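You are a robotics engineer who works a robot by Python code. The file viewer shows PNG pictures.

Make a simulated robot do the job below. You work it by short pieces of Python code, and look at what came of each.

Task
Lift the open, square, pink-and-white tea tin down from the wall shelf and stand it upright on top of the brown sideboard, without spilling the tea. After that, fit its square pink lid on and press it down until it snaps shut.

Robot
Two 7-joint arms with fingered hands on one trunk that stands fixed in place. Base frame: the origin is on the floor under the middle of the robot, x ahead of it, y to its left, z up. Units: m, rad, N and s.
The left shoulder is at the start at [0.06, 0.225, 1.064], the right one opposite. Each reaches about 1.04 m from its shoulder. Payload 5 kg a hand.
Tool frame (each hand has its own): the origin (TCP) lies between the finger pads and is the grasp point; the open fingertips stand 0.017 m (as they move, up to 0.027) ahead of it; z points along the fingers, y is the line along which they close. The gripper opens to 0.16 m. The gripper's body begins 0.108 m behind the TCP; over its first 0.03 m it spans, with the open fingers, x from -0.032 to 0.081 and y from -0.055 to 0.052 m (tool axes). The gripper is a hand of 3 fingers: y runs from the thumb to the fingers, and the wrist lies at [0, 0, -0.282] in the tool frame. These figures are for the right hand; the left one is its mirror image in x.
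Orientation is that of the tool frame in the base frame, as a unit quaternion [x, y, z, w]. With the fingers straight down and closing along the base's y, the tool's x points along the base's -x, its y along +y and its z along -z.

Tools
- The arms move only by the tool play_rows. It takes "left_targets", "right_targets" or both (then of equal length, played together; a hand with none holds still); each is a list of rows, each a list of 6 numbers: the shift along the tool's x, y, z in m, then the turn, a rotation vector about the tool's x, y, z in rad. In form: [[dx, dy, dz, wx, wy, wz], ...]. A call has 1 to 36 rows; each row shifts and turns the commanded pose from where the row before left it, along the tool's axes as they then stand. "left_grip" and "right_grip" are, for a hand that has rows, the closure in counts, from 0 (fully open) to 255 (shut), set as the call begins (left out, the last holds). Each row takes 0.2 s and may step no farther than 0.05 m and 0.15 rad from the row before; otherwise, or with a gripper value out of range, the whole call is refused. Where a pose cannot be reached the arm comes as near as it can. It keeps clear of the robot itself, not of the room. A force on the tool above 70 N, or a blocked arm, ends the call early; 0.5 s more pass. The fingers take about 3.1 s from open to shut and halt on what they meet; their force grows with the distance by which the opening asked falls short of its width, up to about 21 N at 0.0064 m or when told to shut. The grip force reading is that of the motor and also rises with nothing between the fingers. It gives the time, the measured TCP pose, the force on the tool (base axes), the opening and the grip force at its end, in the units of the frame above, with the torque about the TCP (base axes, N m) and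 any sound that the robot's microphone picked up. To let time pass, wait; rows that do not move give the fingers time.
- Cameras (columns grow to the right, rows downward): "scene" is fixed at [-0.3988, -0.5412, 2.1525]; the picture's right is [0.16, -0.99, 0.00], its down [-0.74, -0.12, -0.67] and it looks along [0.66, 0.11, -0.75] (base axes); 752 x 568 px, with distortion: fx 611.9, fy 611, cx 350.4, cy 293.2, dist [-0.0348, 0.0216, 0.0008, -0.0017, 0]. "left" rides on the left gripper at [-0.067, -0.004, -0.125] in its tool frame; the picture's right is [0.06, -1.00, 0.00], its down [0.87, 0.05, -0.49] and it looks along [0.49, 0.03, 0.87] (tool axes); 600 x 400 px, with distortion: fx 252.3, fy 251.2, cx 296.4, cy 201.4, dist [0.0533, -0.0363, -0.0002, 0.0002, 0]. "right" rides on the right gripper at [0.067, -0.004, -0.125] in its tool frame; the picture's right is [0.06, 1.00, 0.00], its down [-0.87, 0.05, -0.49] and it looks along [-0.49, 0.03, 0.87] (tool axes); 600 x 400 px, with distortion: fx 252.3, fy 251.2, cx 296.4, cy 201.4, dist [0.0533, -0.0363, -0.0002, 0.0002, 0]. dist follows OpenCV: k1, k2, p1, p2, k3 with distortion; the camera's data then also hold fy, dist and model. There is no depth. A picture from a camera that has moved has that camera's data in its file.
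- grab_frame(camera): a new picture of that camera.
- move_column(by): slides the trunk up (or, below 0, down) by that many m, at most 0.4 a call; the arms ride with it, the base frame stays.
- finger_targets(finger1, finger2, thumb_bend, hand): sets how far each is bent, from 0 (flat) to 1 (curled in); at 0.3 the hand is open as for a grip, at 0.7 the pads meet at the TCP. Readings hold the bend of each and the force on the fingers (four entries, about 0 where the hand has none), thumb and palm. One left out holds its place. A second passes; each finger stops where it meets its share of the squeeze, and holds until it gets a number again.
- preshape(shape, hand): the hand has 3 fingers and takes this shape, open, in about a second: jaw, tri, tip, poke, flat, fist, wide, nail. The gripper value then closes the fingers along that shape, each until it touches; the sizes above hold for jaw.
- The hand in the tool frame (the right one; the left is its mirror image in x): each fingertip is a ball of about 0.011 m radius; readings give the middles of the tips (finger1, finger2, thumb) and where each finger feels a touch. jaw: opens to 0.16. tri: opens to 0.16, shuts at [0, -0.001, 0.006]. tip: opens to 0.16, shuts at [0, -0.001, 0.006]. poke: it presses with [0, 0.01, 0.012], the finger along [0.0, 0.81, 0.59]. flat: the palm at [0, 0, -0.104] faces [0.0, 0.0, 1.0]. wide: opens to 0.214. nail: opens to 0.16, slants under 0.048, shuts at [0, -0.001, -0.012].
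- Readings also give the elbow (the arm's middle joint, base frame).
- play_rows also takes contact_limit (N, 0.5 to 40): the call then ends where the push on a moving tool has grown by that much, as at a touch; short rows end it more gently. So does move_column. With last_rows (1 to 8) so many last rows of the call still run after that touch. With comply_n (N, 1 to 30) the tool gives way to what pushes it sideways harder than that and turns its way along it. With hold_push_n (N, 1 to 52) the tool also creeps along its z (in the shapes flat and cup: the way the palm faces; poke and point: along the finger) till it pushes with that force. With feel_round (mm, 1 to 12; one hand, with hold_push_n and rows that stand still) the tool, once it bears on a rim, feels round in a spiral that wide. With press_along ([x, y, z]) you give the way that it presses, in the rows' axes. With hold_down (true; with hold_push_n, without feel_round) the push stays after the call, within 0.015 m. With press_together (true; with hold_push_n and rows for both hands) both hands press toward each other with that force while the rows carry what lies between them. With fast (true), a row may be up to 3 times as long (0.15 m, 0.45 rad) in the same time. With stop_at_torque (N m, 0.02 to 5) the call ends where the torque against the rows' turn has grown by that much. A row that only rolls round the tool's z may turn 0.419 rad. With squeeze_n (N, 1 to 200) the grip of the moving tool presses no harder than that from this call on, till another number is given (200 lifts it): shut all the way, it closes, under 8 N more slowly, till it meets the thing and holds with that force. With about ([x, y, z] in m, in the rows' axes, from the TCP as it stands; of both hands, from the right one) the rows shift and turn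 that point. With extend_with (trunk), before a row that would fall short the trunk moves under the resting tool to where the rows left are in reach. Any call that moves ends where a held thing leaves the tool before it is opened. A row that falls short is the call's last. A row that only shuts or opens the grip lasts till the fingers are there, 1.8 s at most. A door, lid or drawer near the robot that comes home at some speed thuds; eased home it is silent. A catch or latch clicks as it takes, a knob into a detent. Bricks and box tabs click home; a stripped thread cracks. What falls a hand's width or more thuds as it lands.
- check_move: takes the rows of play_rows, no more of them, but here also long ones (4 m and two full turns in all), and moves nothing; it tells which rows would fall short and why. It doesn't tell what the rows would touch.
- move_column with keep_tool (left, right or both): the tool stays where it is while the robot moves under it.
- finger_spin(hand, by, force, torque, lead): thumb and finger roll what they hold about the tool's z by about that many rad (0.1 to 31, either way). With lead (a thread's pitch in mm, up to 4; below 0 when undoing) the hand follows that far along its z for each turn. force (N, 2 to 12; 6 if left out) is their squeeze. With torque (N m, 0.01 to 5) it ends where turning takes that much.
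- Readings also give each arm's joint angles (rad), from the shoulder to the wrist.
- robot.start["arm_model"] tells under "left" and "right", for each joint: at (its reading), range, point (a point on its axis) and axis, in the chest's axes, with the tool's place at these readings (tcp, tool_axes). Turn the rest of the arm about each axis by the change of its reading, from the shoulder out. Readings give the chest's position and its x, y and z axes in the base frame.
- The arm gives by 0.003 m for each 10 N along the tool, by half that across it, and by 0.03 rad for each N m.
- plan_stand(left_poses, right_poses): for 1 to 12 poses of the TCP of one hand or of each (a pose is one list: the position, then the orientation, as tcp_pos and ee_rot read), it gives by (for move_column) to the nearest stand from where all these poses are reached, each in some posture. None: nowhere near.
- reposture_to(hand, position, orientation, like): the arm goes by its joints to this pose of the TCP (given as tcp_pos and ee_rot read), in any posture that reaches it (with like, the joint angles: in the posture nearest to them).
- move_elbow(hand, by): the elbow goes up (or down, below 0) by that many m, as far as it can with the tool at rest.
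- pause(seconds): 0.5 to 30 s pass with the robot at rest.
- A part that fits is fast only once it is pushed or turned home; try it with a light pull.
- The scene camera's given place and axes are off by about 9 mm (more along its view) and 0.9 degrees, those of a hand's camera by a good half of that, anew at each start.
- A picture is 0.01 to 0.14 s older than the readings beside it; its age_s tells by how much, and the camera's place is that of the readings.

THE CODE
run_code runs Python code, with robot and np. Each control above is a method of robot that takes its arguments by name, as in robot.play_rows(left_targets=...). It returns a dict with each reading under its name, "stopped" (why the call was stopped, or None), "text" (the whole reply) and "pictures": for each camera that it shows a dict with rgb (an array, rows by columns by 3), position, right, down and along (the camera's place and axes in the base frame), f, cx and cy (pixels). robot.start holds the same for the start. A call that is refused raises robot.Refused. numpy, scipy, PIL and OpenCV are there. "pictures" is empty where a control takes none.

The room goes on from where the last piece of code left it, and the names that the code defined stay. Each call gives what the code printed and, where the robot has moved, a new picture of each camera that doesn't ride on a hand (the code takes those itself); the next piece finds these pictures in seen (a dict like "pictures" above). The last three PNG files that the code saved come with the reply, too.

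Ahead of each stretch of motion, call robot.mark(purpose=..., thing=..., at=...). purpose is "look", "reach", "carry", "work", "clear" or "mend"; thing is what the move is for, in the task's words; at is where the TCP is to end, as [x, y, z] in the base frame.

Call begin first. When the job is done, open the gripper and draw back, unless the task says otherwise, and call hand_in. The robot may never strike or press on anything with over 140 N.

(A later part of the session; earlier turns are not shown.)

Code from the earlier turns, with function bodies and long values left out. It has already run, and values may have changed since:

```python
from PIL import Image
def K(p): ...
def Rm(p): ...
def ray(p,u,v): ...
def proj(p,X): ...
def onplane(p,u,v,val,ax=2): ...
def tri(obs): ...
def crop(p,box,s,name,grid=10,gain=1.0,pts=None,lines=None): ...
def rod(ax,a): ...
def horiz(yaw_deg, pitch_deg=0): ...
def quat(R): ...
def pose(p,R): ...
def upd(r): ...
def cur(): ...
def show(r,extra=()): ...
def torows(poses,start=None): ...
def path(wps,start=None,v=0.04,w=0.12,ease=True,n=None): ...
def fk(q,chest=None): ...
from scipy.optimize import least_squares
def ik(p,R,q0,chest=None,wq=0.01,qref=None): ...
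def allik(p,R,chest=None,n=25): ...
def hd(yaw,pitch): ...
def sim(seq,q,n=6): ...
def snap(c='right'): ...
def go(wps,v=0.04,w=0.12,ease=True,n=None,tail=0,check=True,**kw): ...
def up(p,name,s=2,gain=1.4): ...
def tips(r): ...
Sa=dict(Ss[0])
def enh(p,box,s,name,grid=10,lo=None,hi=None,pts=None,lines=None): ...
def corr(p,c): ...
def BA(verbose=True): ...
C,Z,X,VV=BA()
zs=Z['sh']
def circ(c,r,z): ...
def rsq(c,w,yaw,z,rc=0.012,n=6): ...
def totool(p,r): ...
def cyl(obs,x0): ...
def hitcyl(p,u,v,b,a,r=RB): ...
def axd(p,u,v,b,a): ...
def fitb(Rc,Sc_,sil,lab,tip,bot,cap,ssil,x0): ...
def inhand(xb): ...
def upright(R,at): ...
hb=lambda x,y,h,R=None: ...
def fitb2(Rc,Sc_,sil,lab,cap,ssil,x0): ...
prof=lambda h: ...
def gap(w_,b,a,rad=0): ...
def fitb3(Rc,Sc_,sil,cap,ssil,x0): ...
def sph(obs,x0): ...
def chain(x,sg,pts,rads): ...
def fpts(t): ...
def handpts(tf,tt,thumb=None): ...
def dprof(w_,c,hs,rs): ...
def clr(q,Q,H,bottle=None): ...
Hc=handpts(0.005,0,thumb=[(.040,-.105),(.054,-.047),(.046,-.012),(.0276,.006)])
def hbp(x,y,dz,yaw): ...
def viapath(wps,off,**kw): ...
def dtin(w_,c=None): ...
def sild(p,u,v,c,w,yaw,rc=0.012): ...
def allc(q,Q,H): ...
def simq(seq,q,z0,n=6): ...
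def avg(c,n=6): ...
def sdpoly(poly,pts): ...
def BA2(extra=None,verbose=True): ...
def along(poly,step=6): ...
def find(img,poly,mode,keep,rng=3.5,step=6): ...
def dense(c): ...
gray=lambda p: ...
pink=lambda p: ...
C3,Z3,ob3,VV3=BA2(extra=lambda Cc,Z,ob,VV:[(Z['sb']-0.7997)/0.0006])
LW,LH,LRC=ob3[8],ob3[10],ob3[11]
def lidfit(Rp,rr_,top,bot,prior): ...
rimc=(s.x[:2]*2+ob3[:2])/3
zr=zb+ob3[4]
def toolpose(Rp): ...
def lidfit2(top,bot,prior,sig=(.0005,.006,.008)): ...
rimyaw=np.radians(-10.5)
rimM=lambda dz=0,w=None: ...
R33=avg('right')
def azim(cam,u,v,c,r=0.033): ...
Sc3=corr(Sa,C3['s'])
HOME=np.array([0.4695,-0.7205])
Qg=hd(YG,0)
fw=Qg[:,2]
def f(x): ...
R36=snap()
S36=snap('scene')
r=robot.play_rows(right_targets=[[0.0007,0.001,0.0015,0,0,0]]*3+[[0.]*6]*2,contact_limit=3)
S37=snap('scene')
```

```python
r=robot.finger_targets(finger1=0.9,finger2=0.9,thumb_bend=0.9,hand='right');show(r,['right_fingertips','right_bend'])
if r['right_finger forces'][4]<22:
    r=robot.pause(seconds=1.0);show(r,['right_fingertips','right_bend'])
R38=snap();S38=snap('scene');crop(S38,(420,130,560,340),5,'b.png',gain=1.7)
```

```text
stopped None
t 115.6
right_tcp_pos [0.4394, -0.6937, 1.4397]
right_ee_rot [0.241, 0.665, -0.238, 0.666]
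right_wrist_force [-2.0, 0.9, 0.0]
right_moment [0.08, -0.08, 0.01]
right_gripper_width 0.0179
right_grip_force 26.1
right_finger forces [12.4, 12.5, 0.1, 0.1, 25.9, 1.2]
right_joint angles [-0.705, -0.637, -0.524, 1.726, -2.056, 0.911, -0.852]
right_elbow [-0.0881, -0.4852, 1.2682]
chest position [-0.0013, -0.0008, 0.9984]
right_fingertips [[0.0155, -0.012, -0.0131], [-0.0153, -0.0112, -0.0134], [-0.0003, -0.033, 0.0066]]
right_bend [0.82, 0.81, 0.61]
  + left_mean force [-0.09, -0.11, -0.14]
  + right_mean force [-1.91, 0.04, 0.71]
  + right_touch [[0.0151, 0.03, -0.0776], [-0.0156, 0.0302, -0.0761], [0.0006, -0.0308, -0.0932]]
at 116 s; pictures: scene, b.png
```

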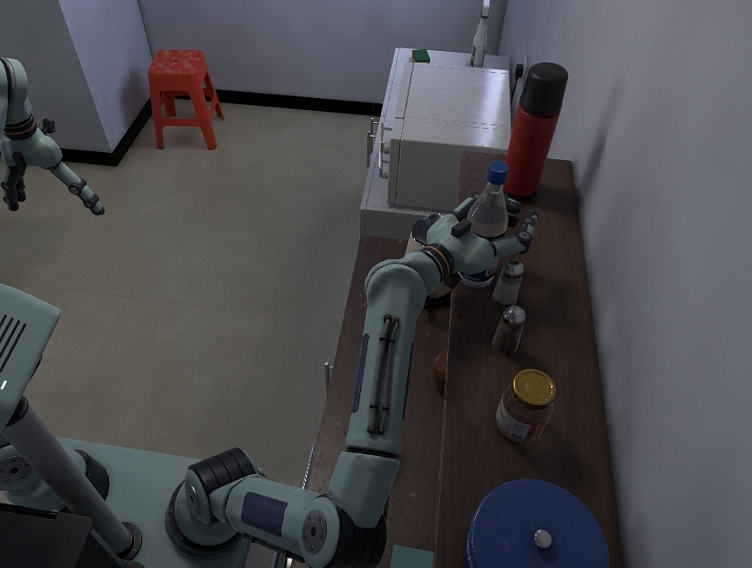

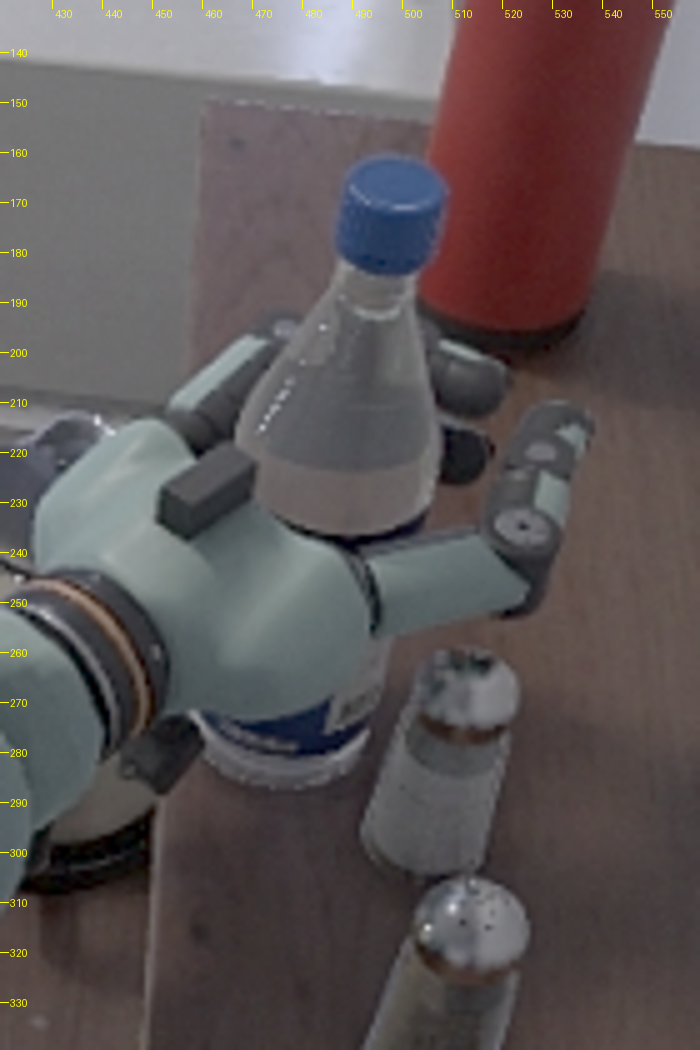

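```python
p,R=cur();zg=p[2];bI=np.array([0,-0.002,-0.0755])
Qh=hd(-81.5,0);Ph=np.array([*HOME,zg])-Qh@bI
robot.mark(purpose='carry',thing='bottle, back to its place',at=Ph.tolist())
r=go([(p+[0,0,0.008],Qg)],n=4,tail=2);print(r['stopped'],r['right_tcp_pos'],r['right_mean force'],r['right_finger forces'])
wps=[hbp(0.415,-0.655,0.009,-52),hbp(0.458,-0.69,0.009,-73),hbp(*HOME,0.007,-81.5)]
ps=viapath(wps,bI,v=0.014,w=0.07)
print(min(min(clr(q,Q,Hc).values()) for q,Q in ps),clr(*ps[-1],Hc),len(ps))
rows=torows(ps);t=robot.check_move(right_targets=rows)['text'];print(t)
if r['right_mean force'][2]<-7.3 and r['right_finger forces'][4]>22 and t.startswith('every'):
    r=robot.play_rows(right_targets=rows);show(r,['right_fingertips'])
S39=snap('scene');S39c=corr(S39,C3['s'])
crop(S39,(440,110,600,310),6,'b.png',gain=1.7,lines=[proj(S39c,circ(HOME,.033,zs)),proj(S39c,circ(HOME,.015,X['cap'][2]+.007))])
```

```text
None [0.4379, -0.6964, 1.4471] [0.25, -0.14, -8.53] [26.4, 25.1, 0.0, 0.0, 54.0, 1.0]
22 {'salt': 66, 'pep': 164, 'flask': 58, 'shelf': 36, 'wall': 36} 13
every row is in reach
right fingertips at the last pose, as now bent (base frame): [[0.46, -0.772, 1.432], [0.461, -0.771, 1.462], [0.447, -0.806, 1.447]]
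stopped None
t 122.1
right_tcp_pos [0.4839, -0.794, 1.4471]
right_ee_rot [0.46, 0.539, -0.459, 0.536]
right_wrist_force [-1.6, -0.1, -8.5]
right_moment [-0.62, -0.13, 0.02]
right_gripper_width 0.025
right_grip_force 51.3
right_finger forces [25.7, 24.0, 0.0, 0.0, 52.2, 0.9]
right_joint angles [-0.45, 0.093, -0.843, 1.26, -2.07, 1.161, -0.449]
right_elbow [0.1301, -0.3613, 1.3738]
chest position [-0.0, -0.001, 0.9989]
right_fingertips [[0.0143, -0.0193, -0.0255], [-0.0143, -0.0183, -0.0256], [0.0002, -0.0367, 0.0066]]
  + right_touch [[0.0147, 0.0287, -0.0763], [-0.014, 0.0304, -0.0761], [0.0003, -0.0315, -0.0926]]
  + right joints allow a turn about the tool's z of [3.316, -2.618]
at 122 s; pictures: scene, b.png
```

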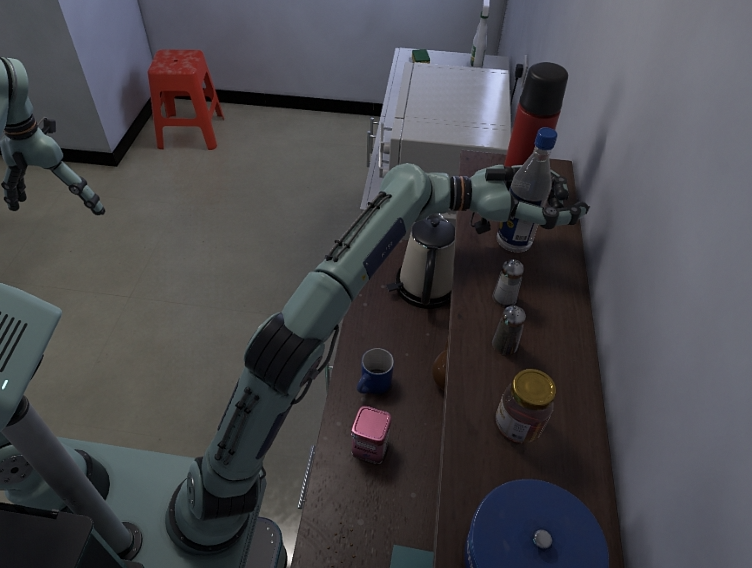

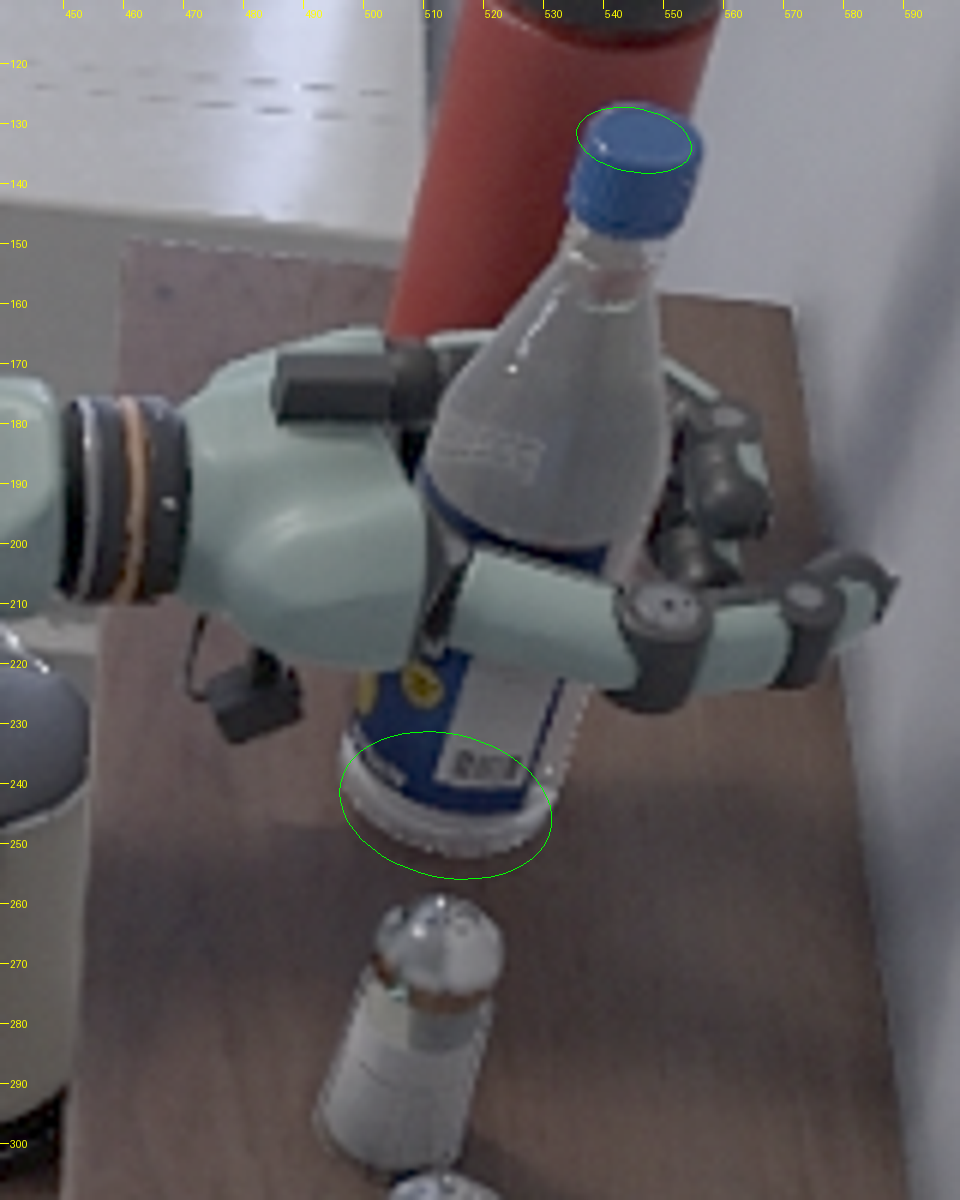

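```python
r=robot.play_rows(right_targets=[[0.0016,0,0,0,0,0]]*7+[[0.]*6]*2,contact_limit=8);show(r)
fz=(r.get('right_mean force') or r['right_wrist_force'])[2];print(fz)
if fz>-5.5:
    robot.mark(purpose='clear',thing='bottle',at=[0.45,-0.50,1.44])
    r=robot.finger_targets(finger1=0.45,finger2=0.45,thumb_bend=0.45,hand='right');show(r,['right_fingertips','right_bend'])
S40=snap('scene');S40c=corr(S40,C3['s'])
crop(S40,(440,110,600,310),6,'b.png',gain=1.7,lines=[proj(S40c,circ(HOME,.033,zs)),proj(S40c,circ(HOME,.015,X['cap'][2]))])
```

```text
stopped stopped in row 8 (right hand): the force on the tool changed by as much as was asked; the commanded pose now lies on the row's line, as far along as the tool got
t 124.2
right_tcp_pos [0.4838, -0.7934, 1.4384]
right_ee_rot [0.465, 0.541, -0.456, 0.532]
right_wrist_force [0.8, 0.2, -5.7]
right_moment [-0.42, -0.08, 0.01]
right_gripper_width 0.025
right_grip_force 50.7
right_finger forces [24.7, 24.2, 0.0, 0.0, 51.6, 0.6]
right_joint angles [-0.45, 0.087, -0.841, 1.279, -2.07, 1.168, -0.44]
right_elbow [0.1269, -0.3616, 1.3757]
chest position [-0.0001, -0.0008, 0.9988]
  + right_touch [[0.0151, 0.029, -0.0766], [-0.0152, 0.0307, -0.0742], [0.0003, -0.0321, -0.0931]]
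  + right joints allow a turn about the tool's z of [3.316, -2.618]
  + stopped in row 8 (right hand) the force on the tool changed by as much as was asked; the commanded pose now lies on the row's line, as far along as the tool got
-5.7
at 124 s; pictures: scene, b.png
```

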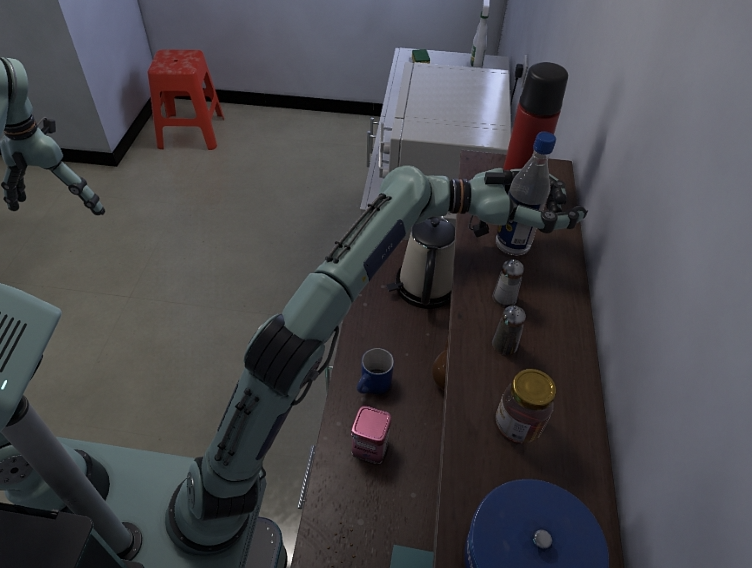

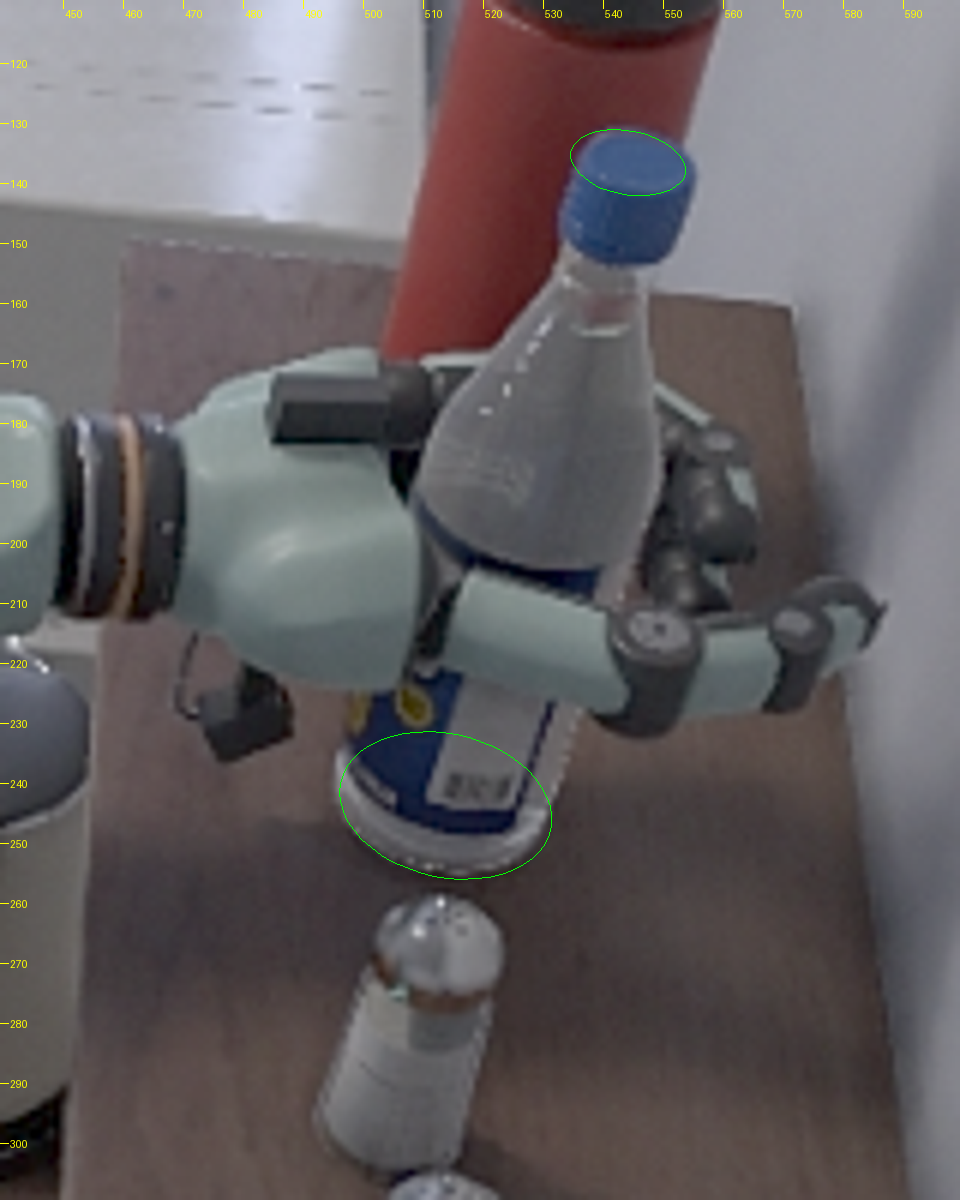

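```python
r=robot.play_rows(right_targets=[[0.0015,0,-0.001,0,0,0]]+[[0.]*6]*2);upd(r);print(r['right_mean force'])
robot.mark(purpose='clear',thing='bottle',at=[0.45,-0.50,1.44])
r=robot.finger_targets(finger1=0.43,finger2=0.43,thumb_bend=0.43,hand='right');show(r,['right_fingertips','right_bend'])
S40=snap('scene');S40c=corr(S40,C3['s'])
crop(S40,(440,110,600,310),6,'b.png',gain=1.7,lines=[proj(S40c,circ(HOME,.033,zs)),proj(S40c,circ(HOME,.015,X['cap'][2]))])
```

```text
[-0.18, -0.29, -3.72]
stopped None
t 126.2
right_tcp_pos [0.4822, -0.7902, 1.4376]
right_ee_rot [0.463, 0.539, -0.458, 0.535]
right_wrist_force [0.0, 1.9, 0.9]
right_moment [0.05, 0.0, 0.04]
right_gripper_width 0.0582
right_grip_force 1.2
right_finger forces [0.0, 0.0, 0.0, 0.0, 1.8, 0.0]
right_joint angles [-0.459, 0.077, -0.838, 1.3, -2.1, 1.176, -0.422]
right_elbow [0.1243, -0.3615, 1.3714]
chest position [0.0002, -0.0002, 0.9992]
right_fingertips [[0.0141, 0.0176, -0.0008], [-0.0153, 0.0189, -0.0003], [0.0007, -0.054, 0.0039]]
right_bend [0.68, 0.68, 0.42]
  + left_mean force [-0.03, 0.01, -0.16]
  + right_mean force [-1.12, 0.51, -0.76]
  + right_touch [None, None, [0.0003, -0.032, -0.0919]]
at 126 s; pictures: scene, b.png
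```

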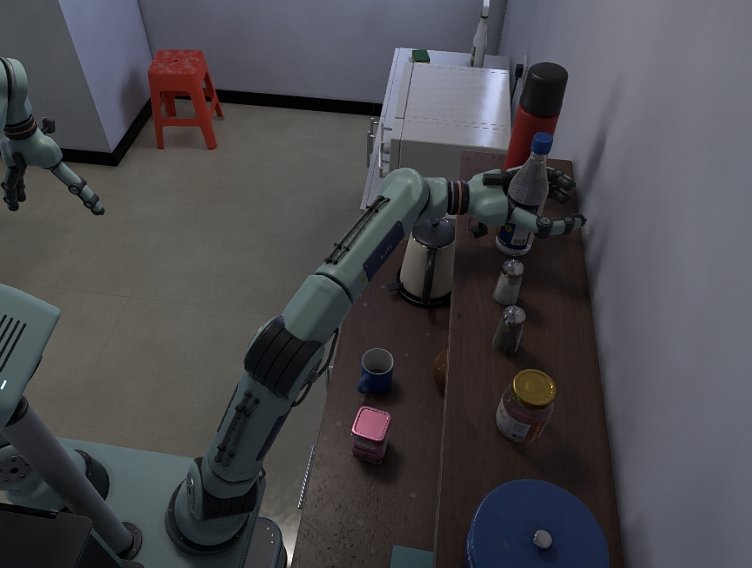

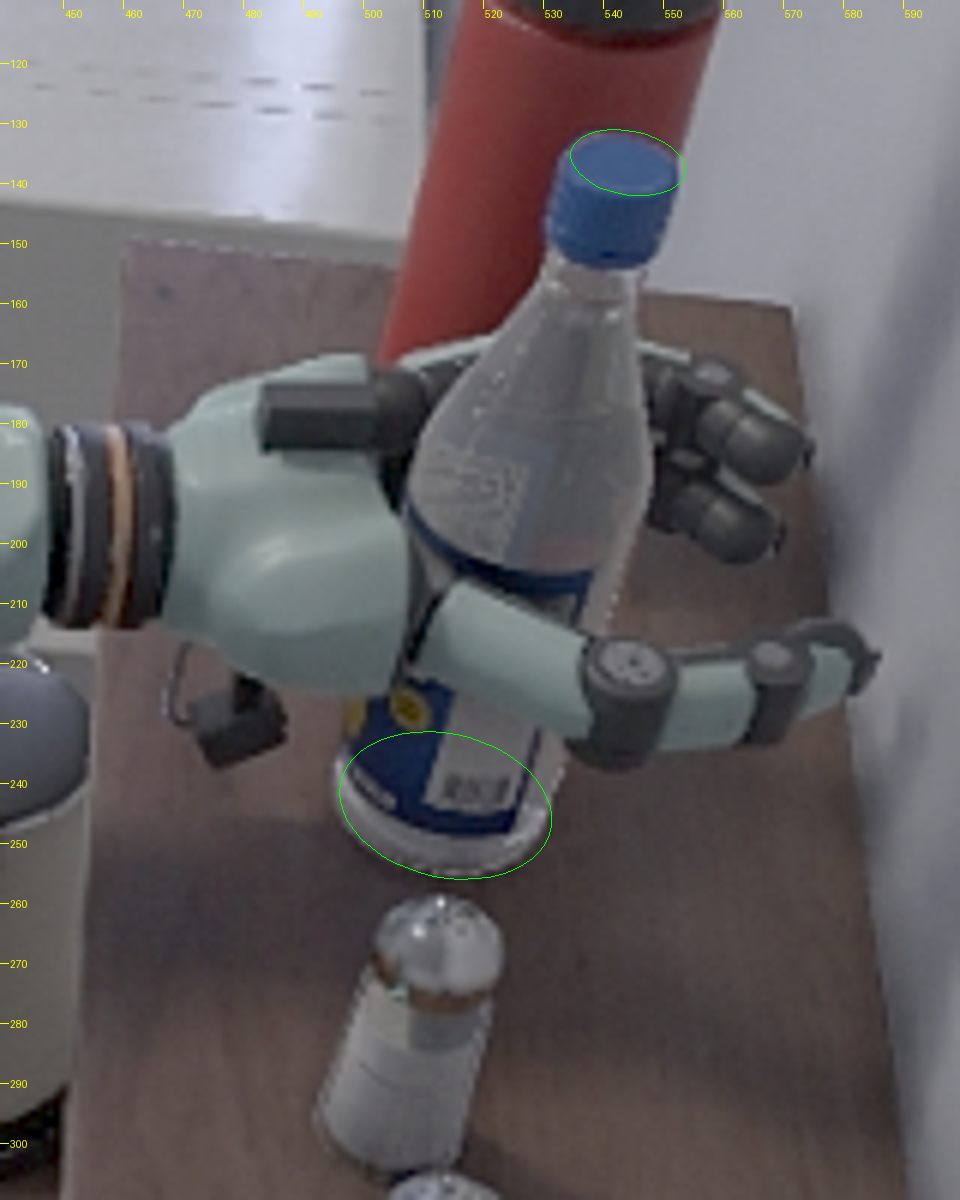

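```python
r=robot.play_rows(right_targets=[[0,-0.0004,-0.003,0,0,0]]*6);upd(r);print(r['stopped'],r['right_fingertips'],r['right_finger forces'])
ft=np.array(r['right_fingertips'])
if ft[:2,1].min()<0.054:
    r=robot.pause(seconds=1.2);upd(r);ft=np.array(r['right_fingertips']);print(ft)
p,R=cur();fh=Qh[:,2]
wps=[(np.array([*(HOME-fh[:2]*0.07),p[2]+0.004]),Qh),(np.array([0.44,-0.50,1.44]),hd(-78,8))]
ps=path(wps,v=0.03)
H=handpts(ft[:2,1].min(),-ft[2,1]);cs=[clr(q,Q,H,HOME) for q,Q in ps];print({k:min(c[k] for c in cs) for k in cs[0]})
rows=torows(ps);t=robot.check_move(right_targets=rows)['text'];print(t)
if ft[:2,1].min()>=0.054 and -ft[2,1]>=0.052 and t.startswith('every'):
    r=robot.play_rows(right_targets=rows);show(r,['right_fingertips'])
S41=avg('scene');R41=snap()
Image.fromarray(np.hstack([(255*(Sa['rgb']/255)**(1/1.5))[40:568,290:650],(255*(S41['rgb']/255)**(1/1.5))[40:568,290:650]]).astype(np.uint8)).resize((1440,1056),Image.BICUBIC).save('a.png')
crop(S41,(330,390,420,540),7,'b.png',gain=1.6)
crop(R41,(0,0,600,400),2,'c.png',grid=0,gain=1.5)
```

```text
None [[0.0147, 0.0644, 0.0057], [-0.0144, 0.0642, 0.0064], [0.0004, -0.0597, 0.0012]] [0.1, 0.0, 0.1, 0.1, 0.0, 0.0]
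{'salt': 38, 'pep': 131, 'flask': 38, 'shelf': 27, 'wall': 59, 'bottle': 17}
every row is in reach
right fingertips at the last pose, as now bent (base frame): [[0.505, -0.489, 1.426], [0.506, -0.494, 1.455], [0.384, -0.512, 1.441]]
stopped None
t 131.5
right_tcp_pos [0.4426, -0.4989, 1.4429]
right_ee_rot [0.476, 0.589, -0.41, 0.508]
right_wrist_force [-0.7, 0.8, 0.4]
right_moment [0.0, 0.01, 0.02]
right_gripper_width 0.1095
right_grip_force 0.1
right_finger forces [0.0, 0.1, 0.1, 0.0, 0.0, 0.0]
right_joint angles [-0.709, -0.068, -0.22, 1.6, -2.655, 2.323, -1.021]
right_elbow [0.0723, -0.3625, 1.3771]
chest position [0.0003, -0.0002, 0.9991]
right_fingertips [[0.0147, 0.0644, 0.0057], [-0.0144, 0.0642, 0.0064], [0.0004, -0.0597, 0.0012]]
  + right joints allow a turn about the tool's z of [4.014, -1.92]
at 132 s; pictures: scene, a.png, b.png, c.png
```

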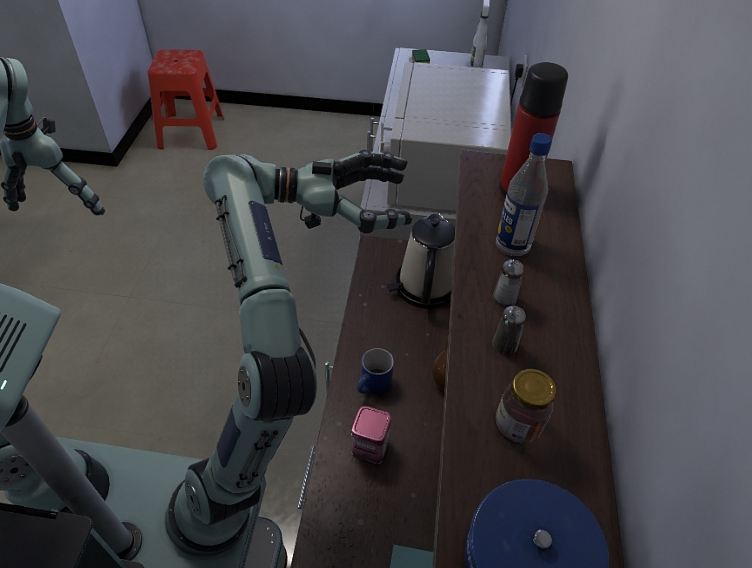

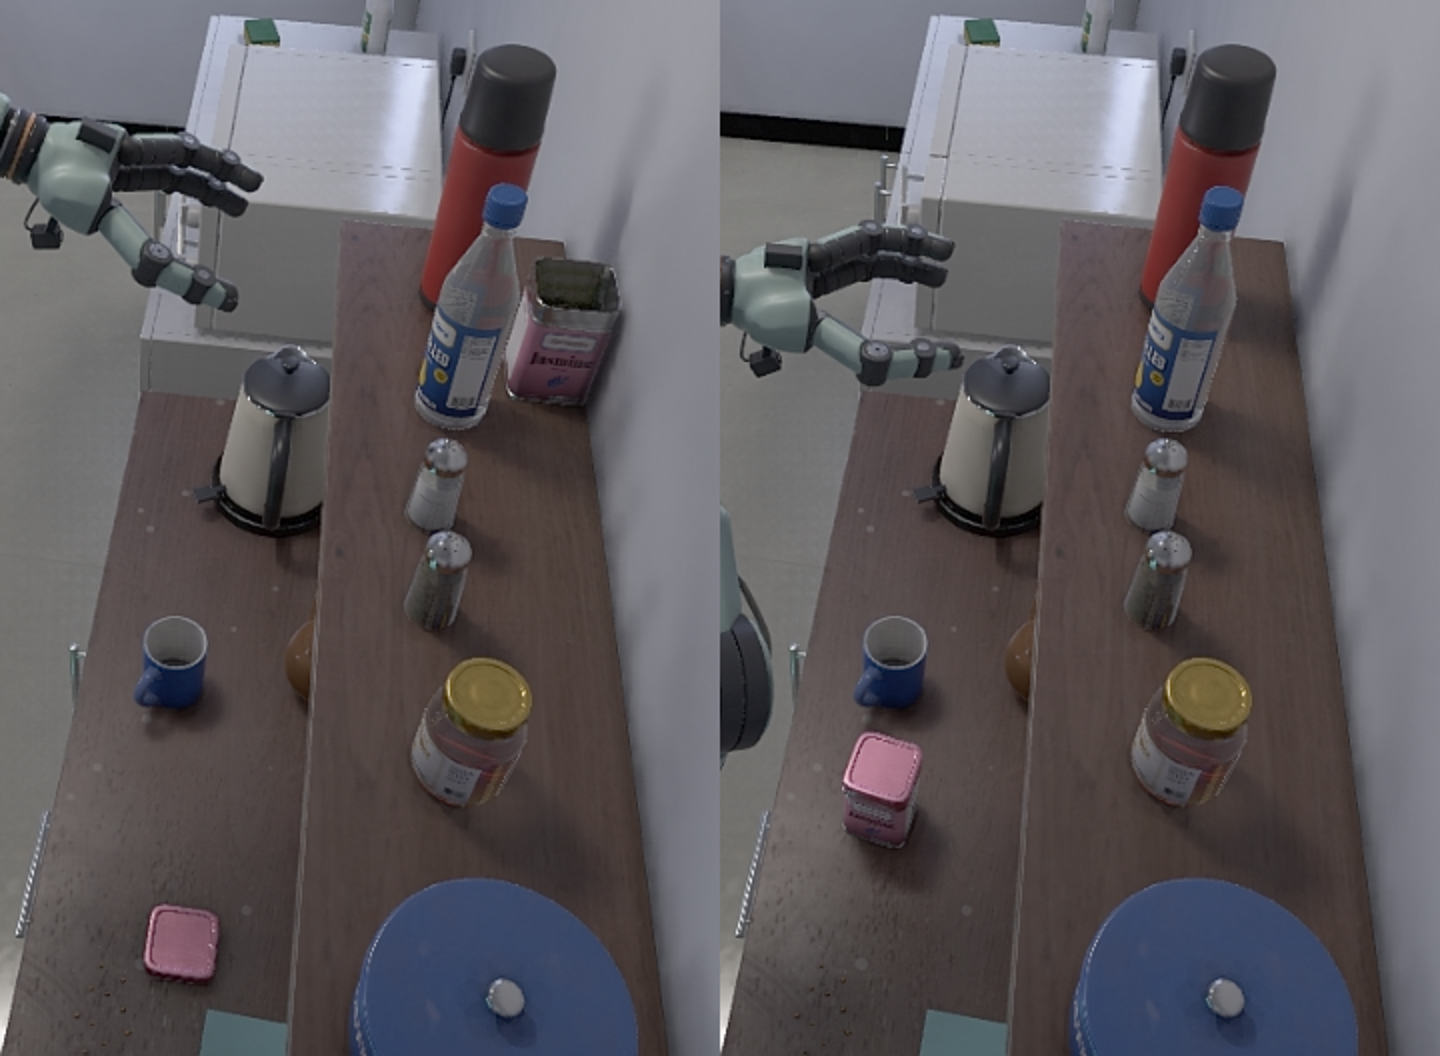

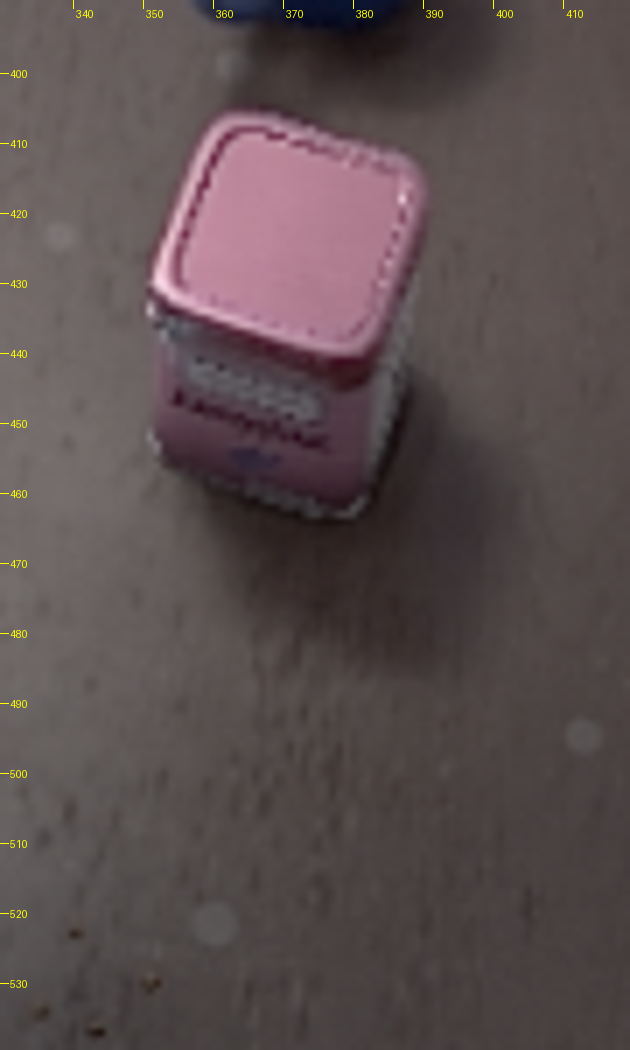

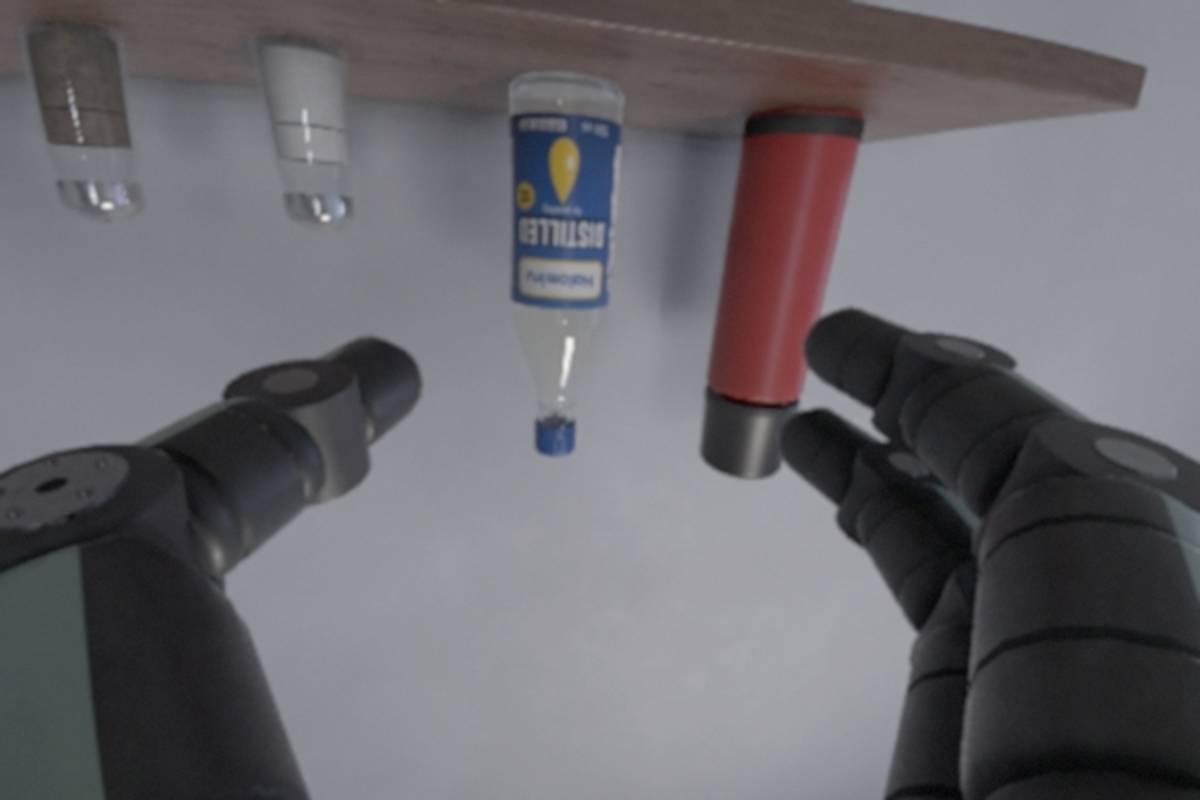

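```python
S41c=corr(S41,C3['s'])
def capc(p):
    a=p['rgb'][125:160,525:560].astype(float);m=(a[...,2]-a[...,0])>35;v,u=np.nonzero(m);return u.mean()+525,v.mean()+125
print('bottle shift',onplane(S41c,*capc(S41),1.557)-onplane(Sc3,*capc(Sa),1.557))
R33c=corr(R33,C3['r'])
lm=lambda x:dense(rsq(x[:2],LW,x[3],x[2],LRC,8))
e33=find(pink(R33),proj(R33c,lm([.283,-.486,.913,-.18])),'edge',lambda u,v:v>104,step=5)
es=find(pink(S41),proj(S41c,lm([.283,-.486,.913,-.18])),'edge',lambda u,v:v<428,step=3,rng=2.5)
s2=least_squares(lambda x:np.r_[sdpoly(proj(R33c,lm(x)),e33),2*sdpoly(proj(S41c,lm(x)),es)],[.283,-.486,.913,-.18],x_scale=.001,loss='soft_l1')
print('lid centre',s2.x[:3],'yaw',np.degrees(s2.x[3]),'| rim was',rimc,zr,np.degrees(rimyaw))
d=np.abs(S41['rgb']-Sa['rgb']).max(2);Image.fromarray((d*4).clip(0,255).astype(np.uint8)).save('a.png')
```

```text
bottle shift [-0.0038  0.0031  0.    ]
lid centre [ 0.283  -0.4863  0.913 ] yaw -10.041651779485116 | rim was [ 0.283 -0.486] 0.9119387195356465 -10.5
at 132 s; pictures: a.png
```

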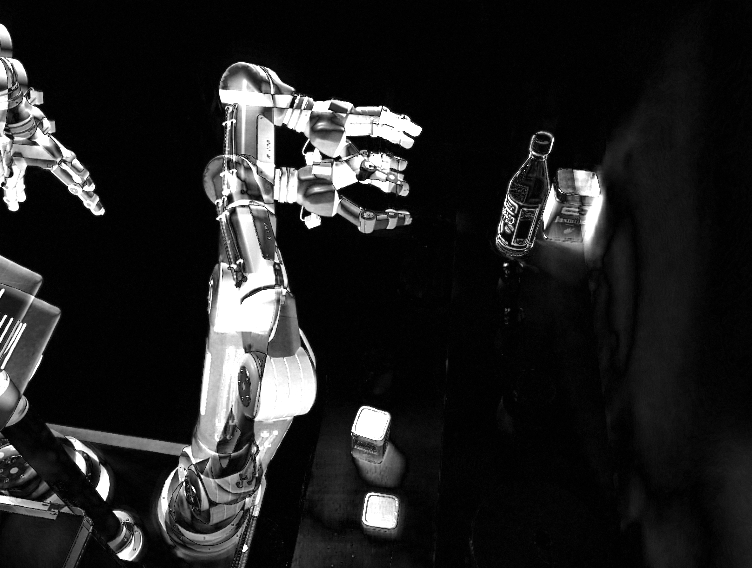

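Request:
hand_in()

```text
Handed in.
```

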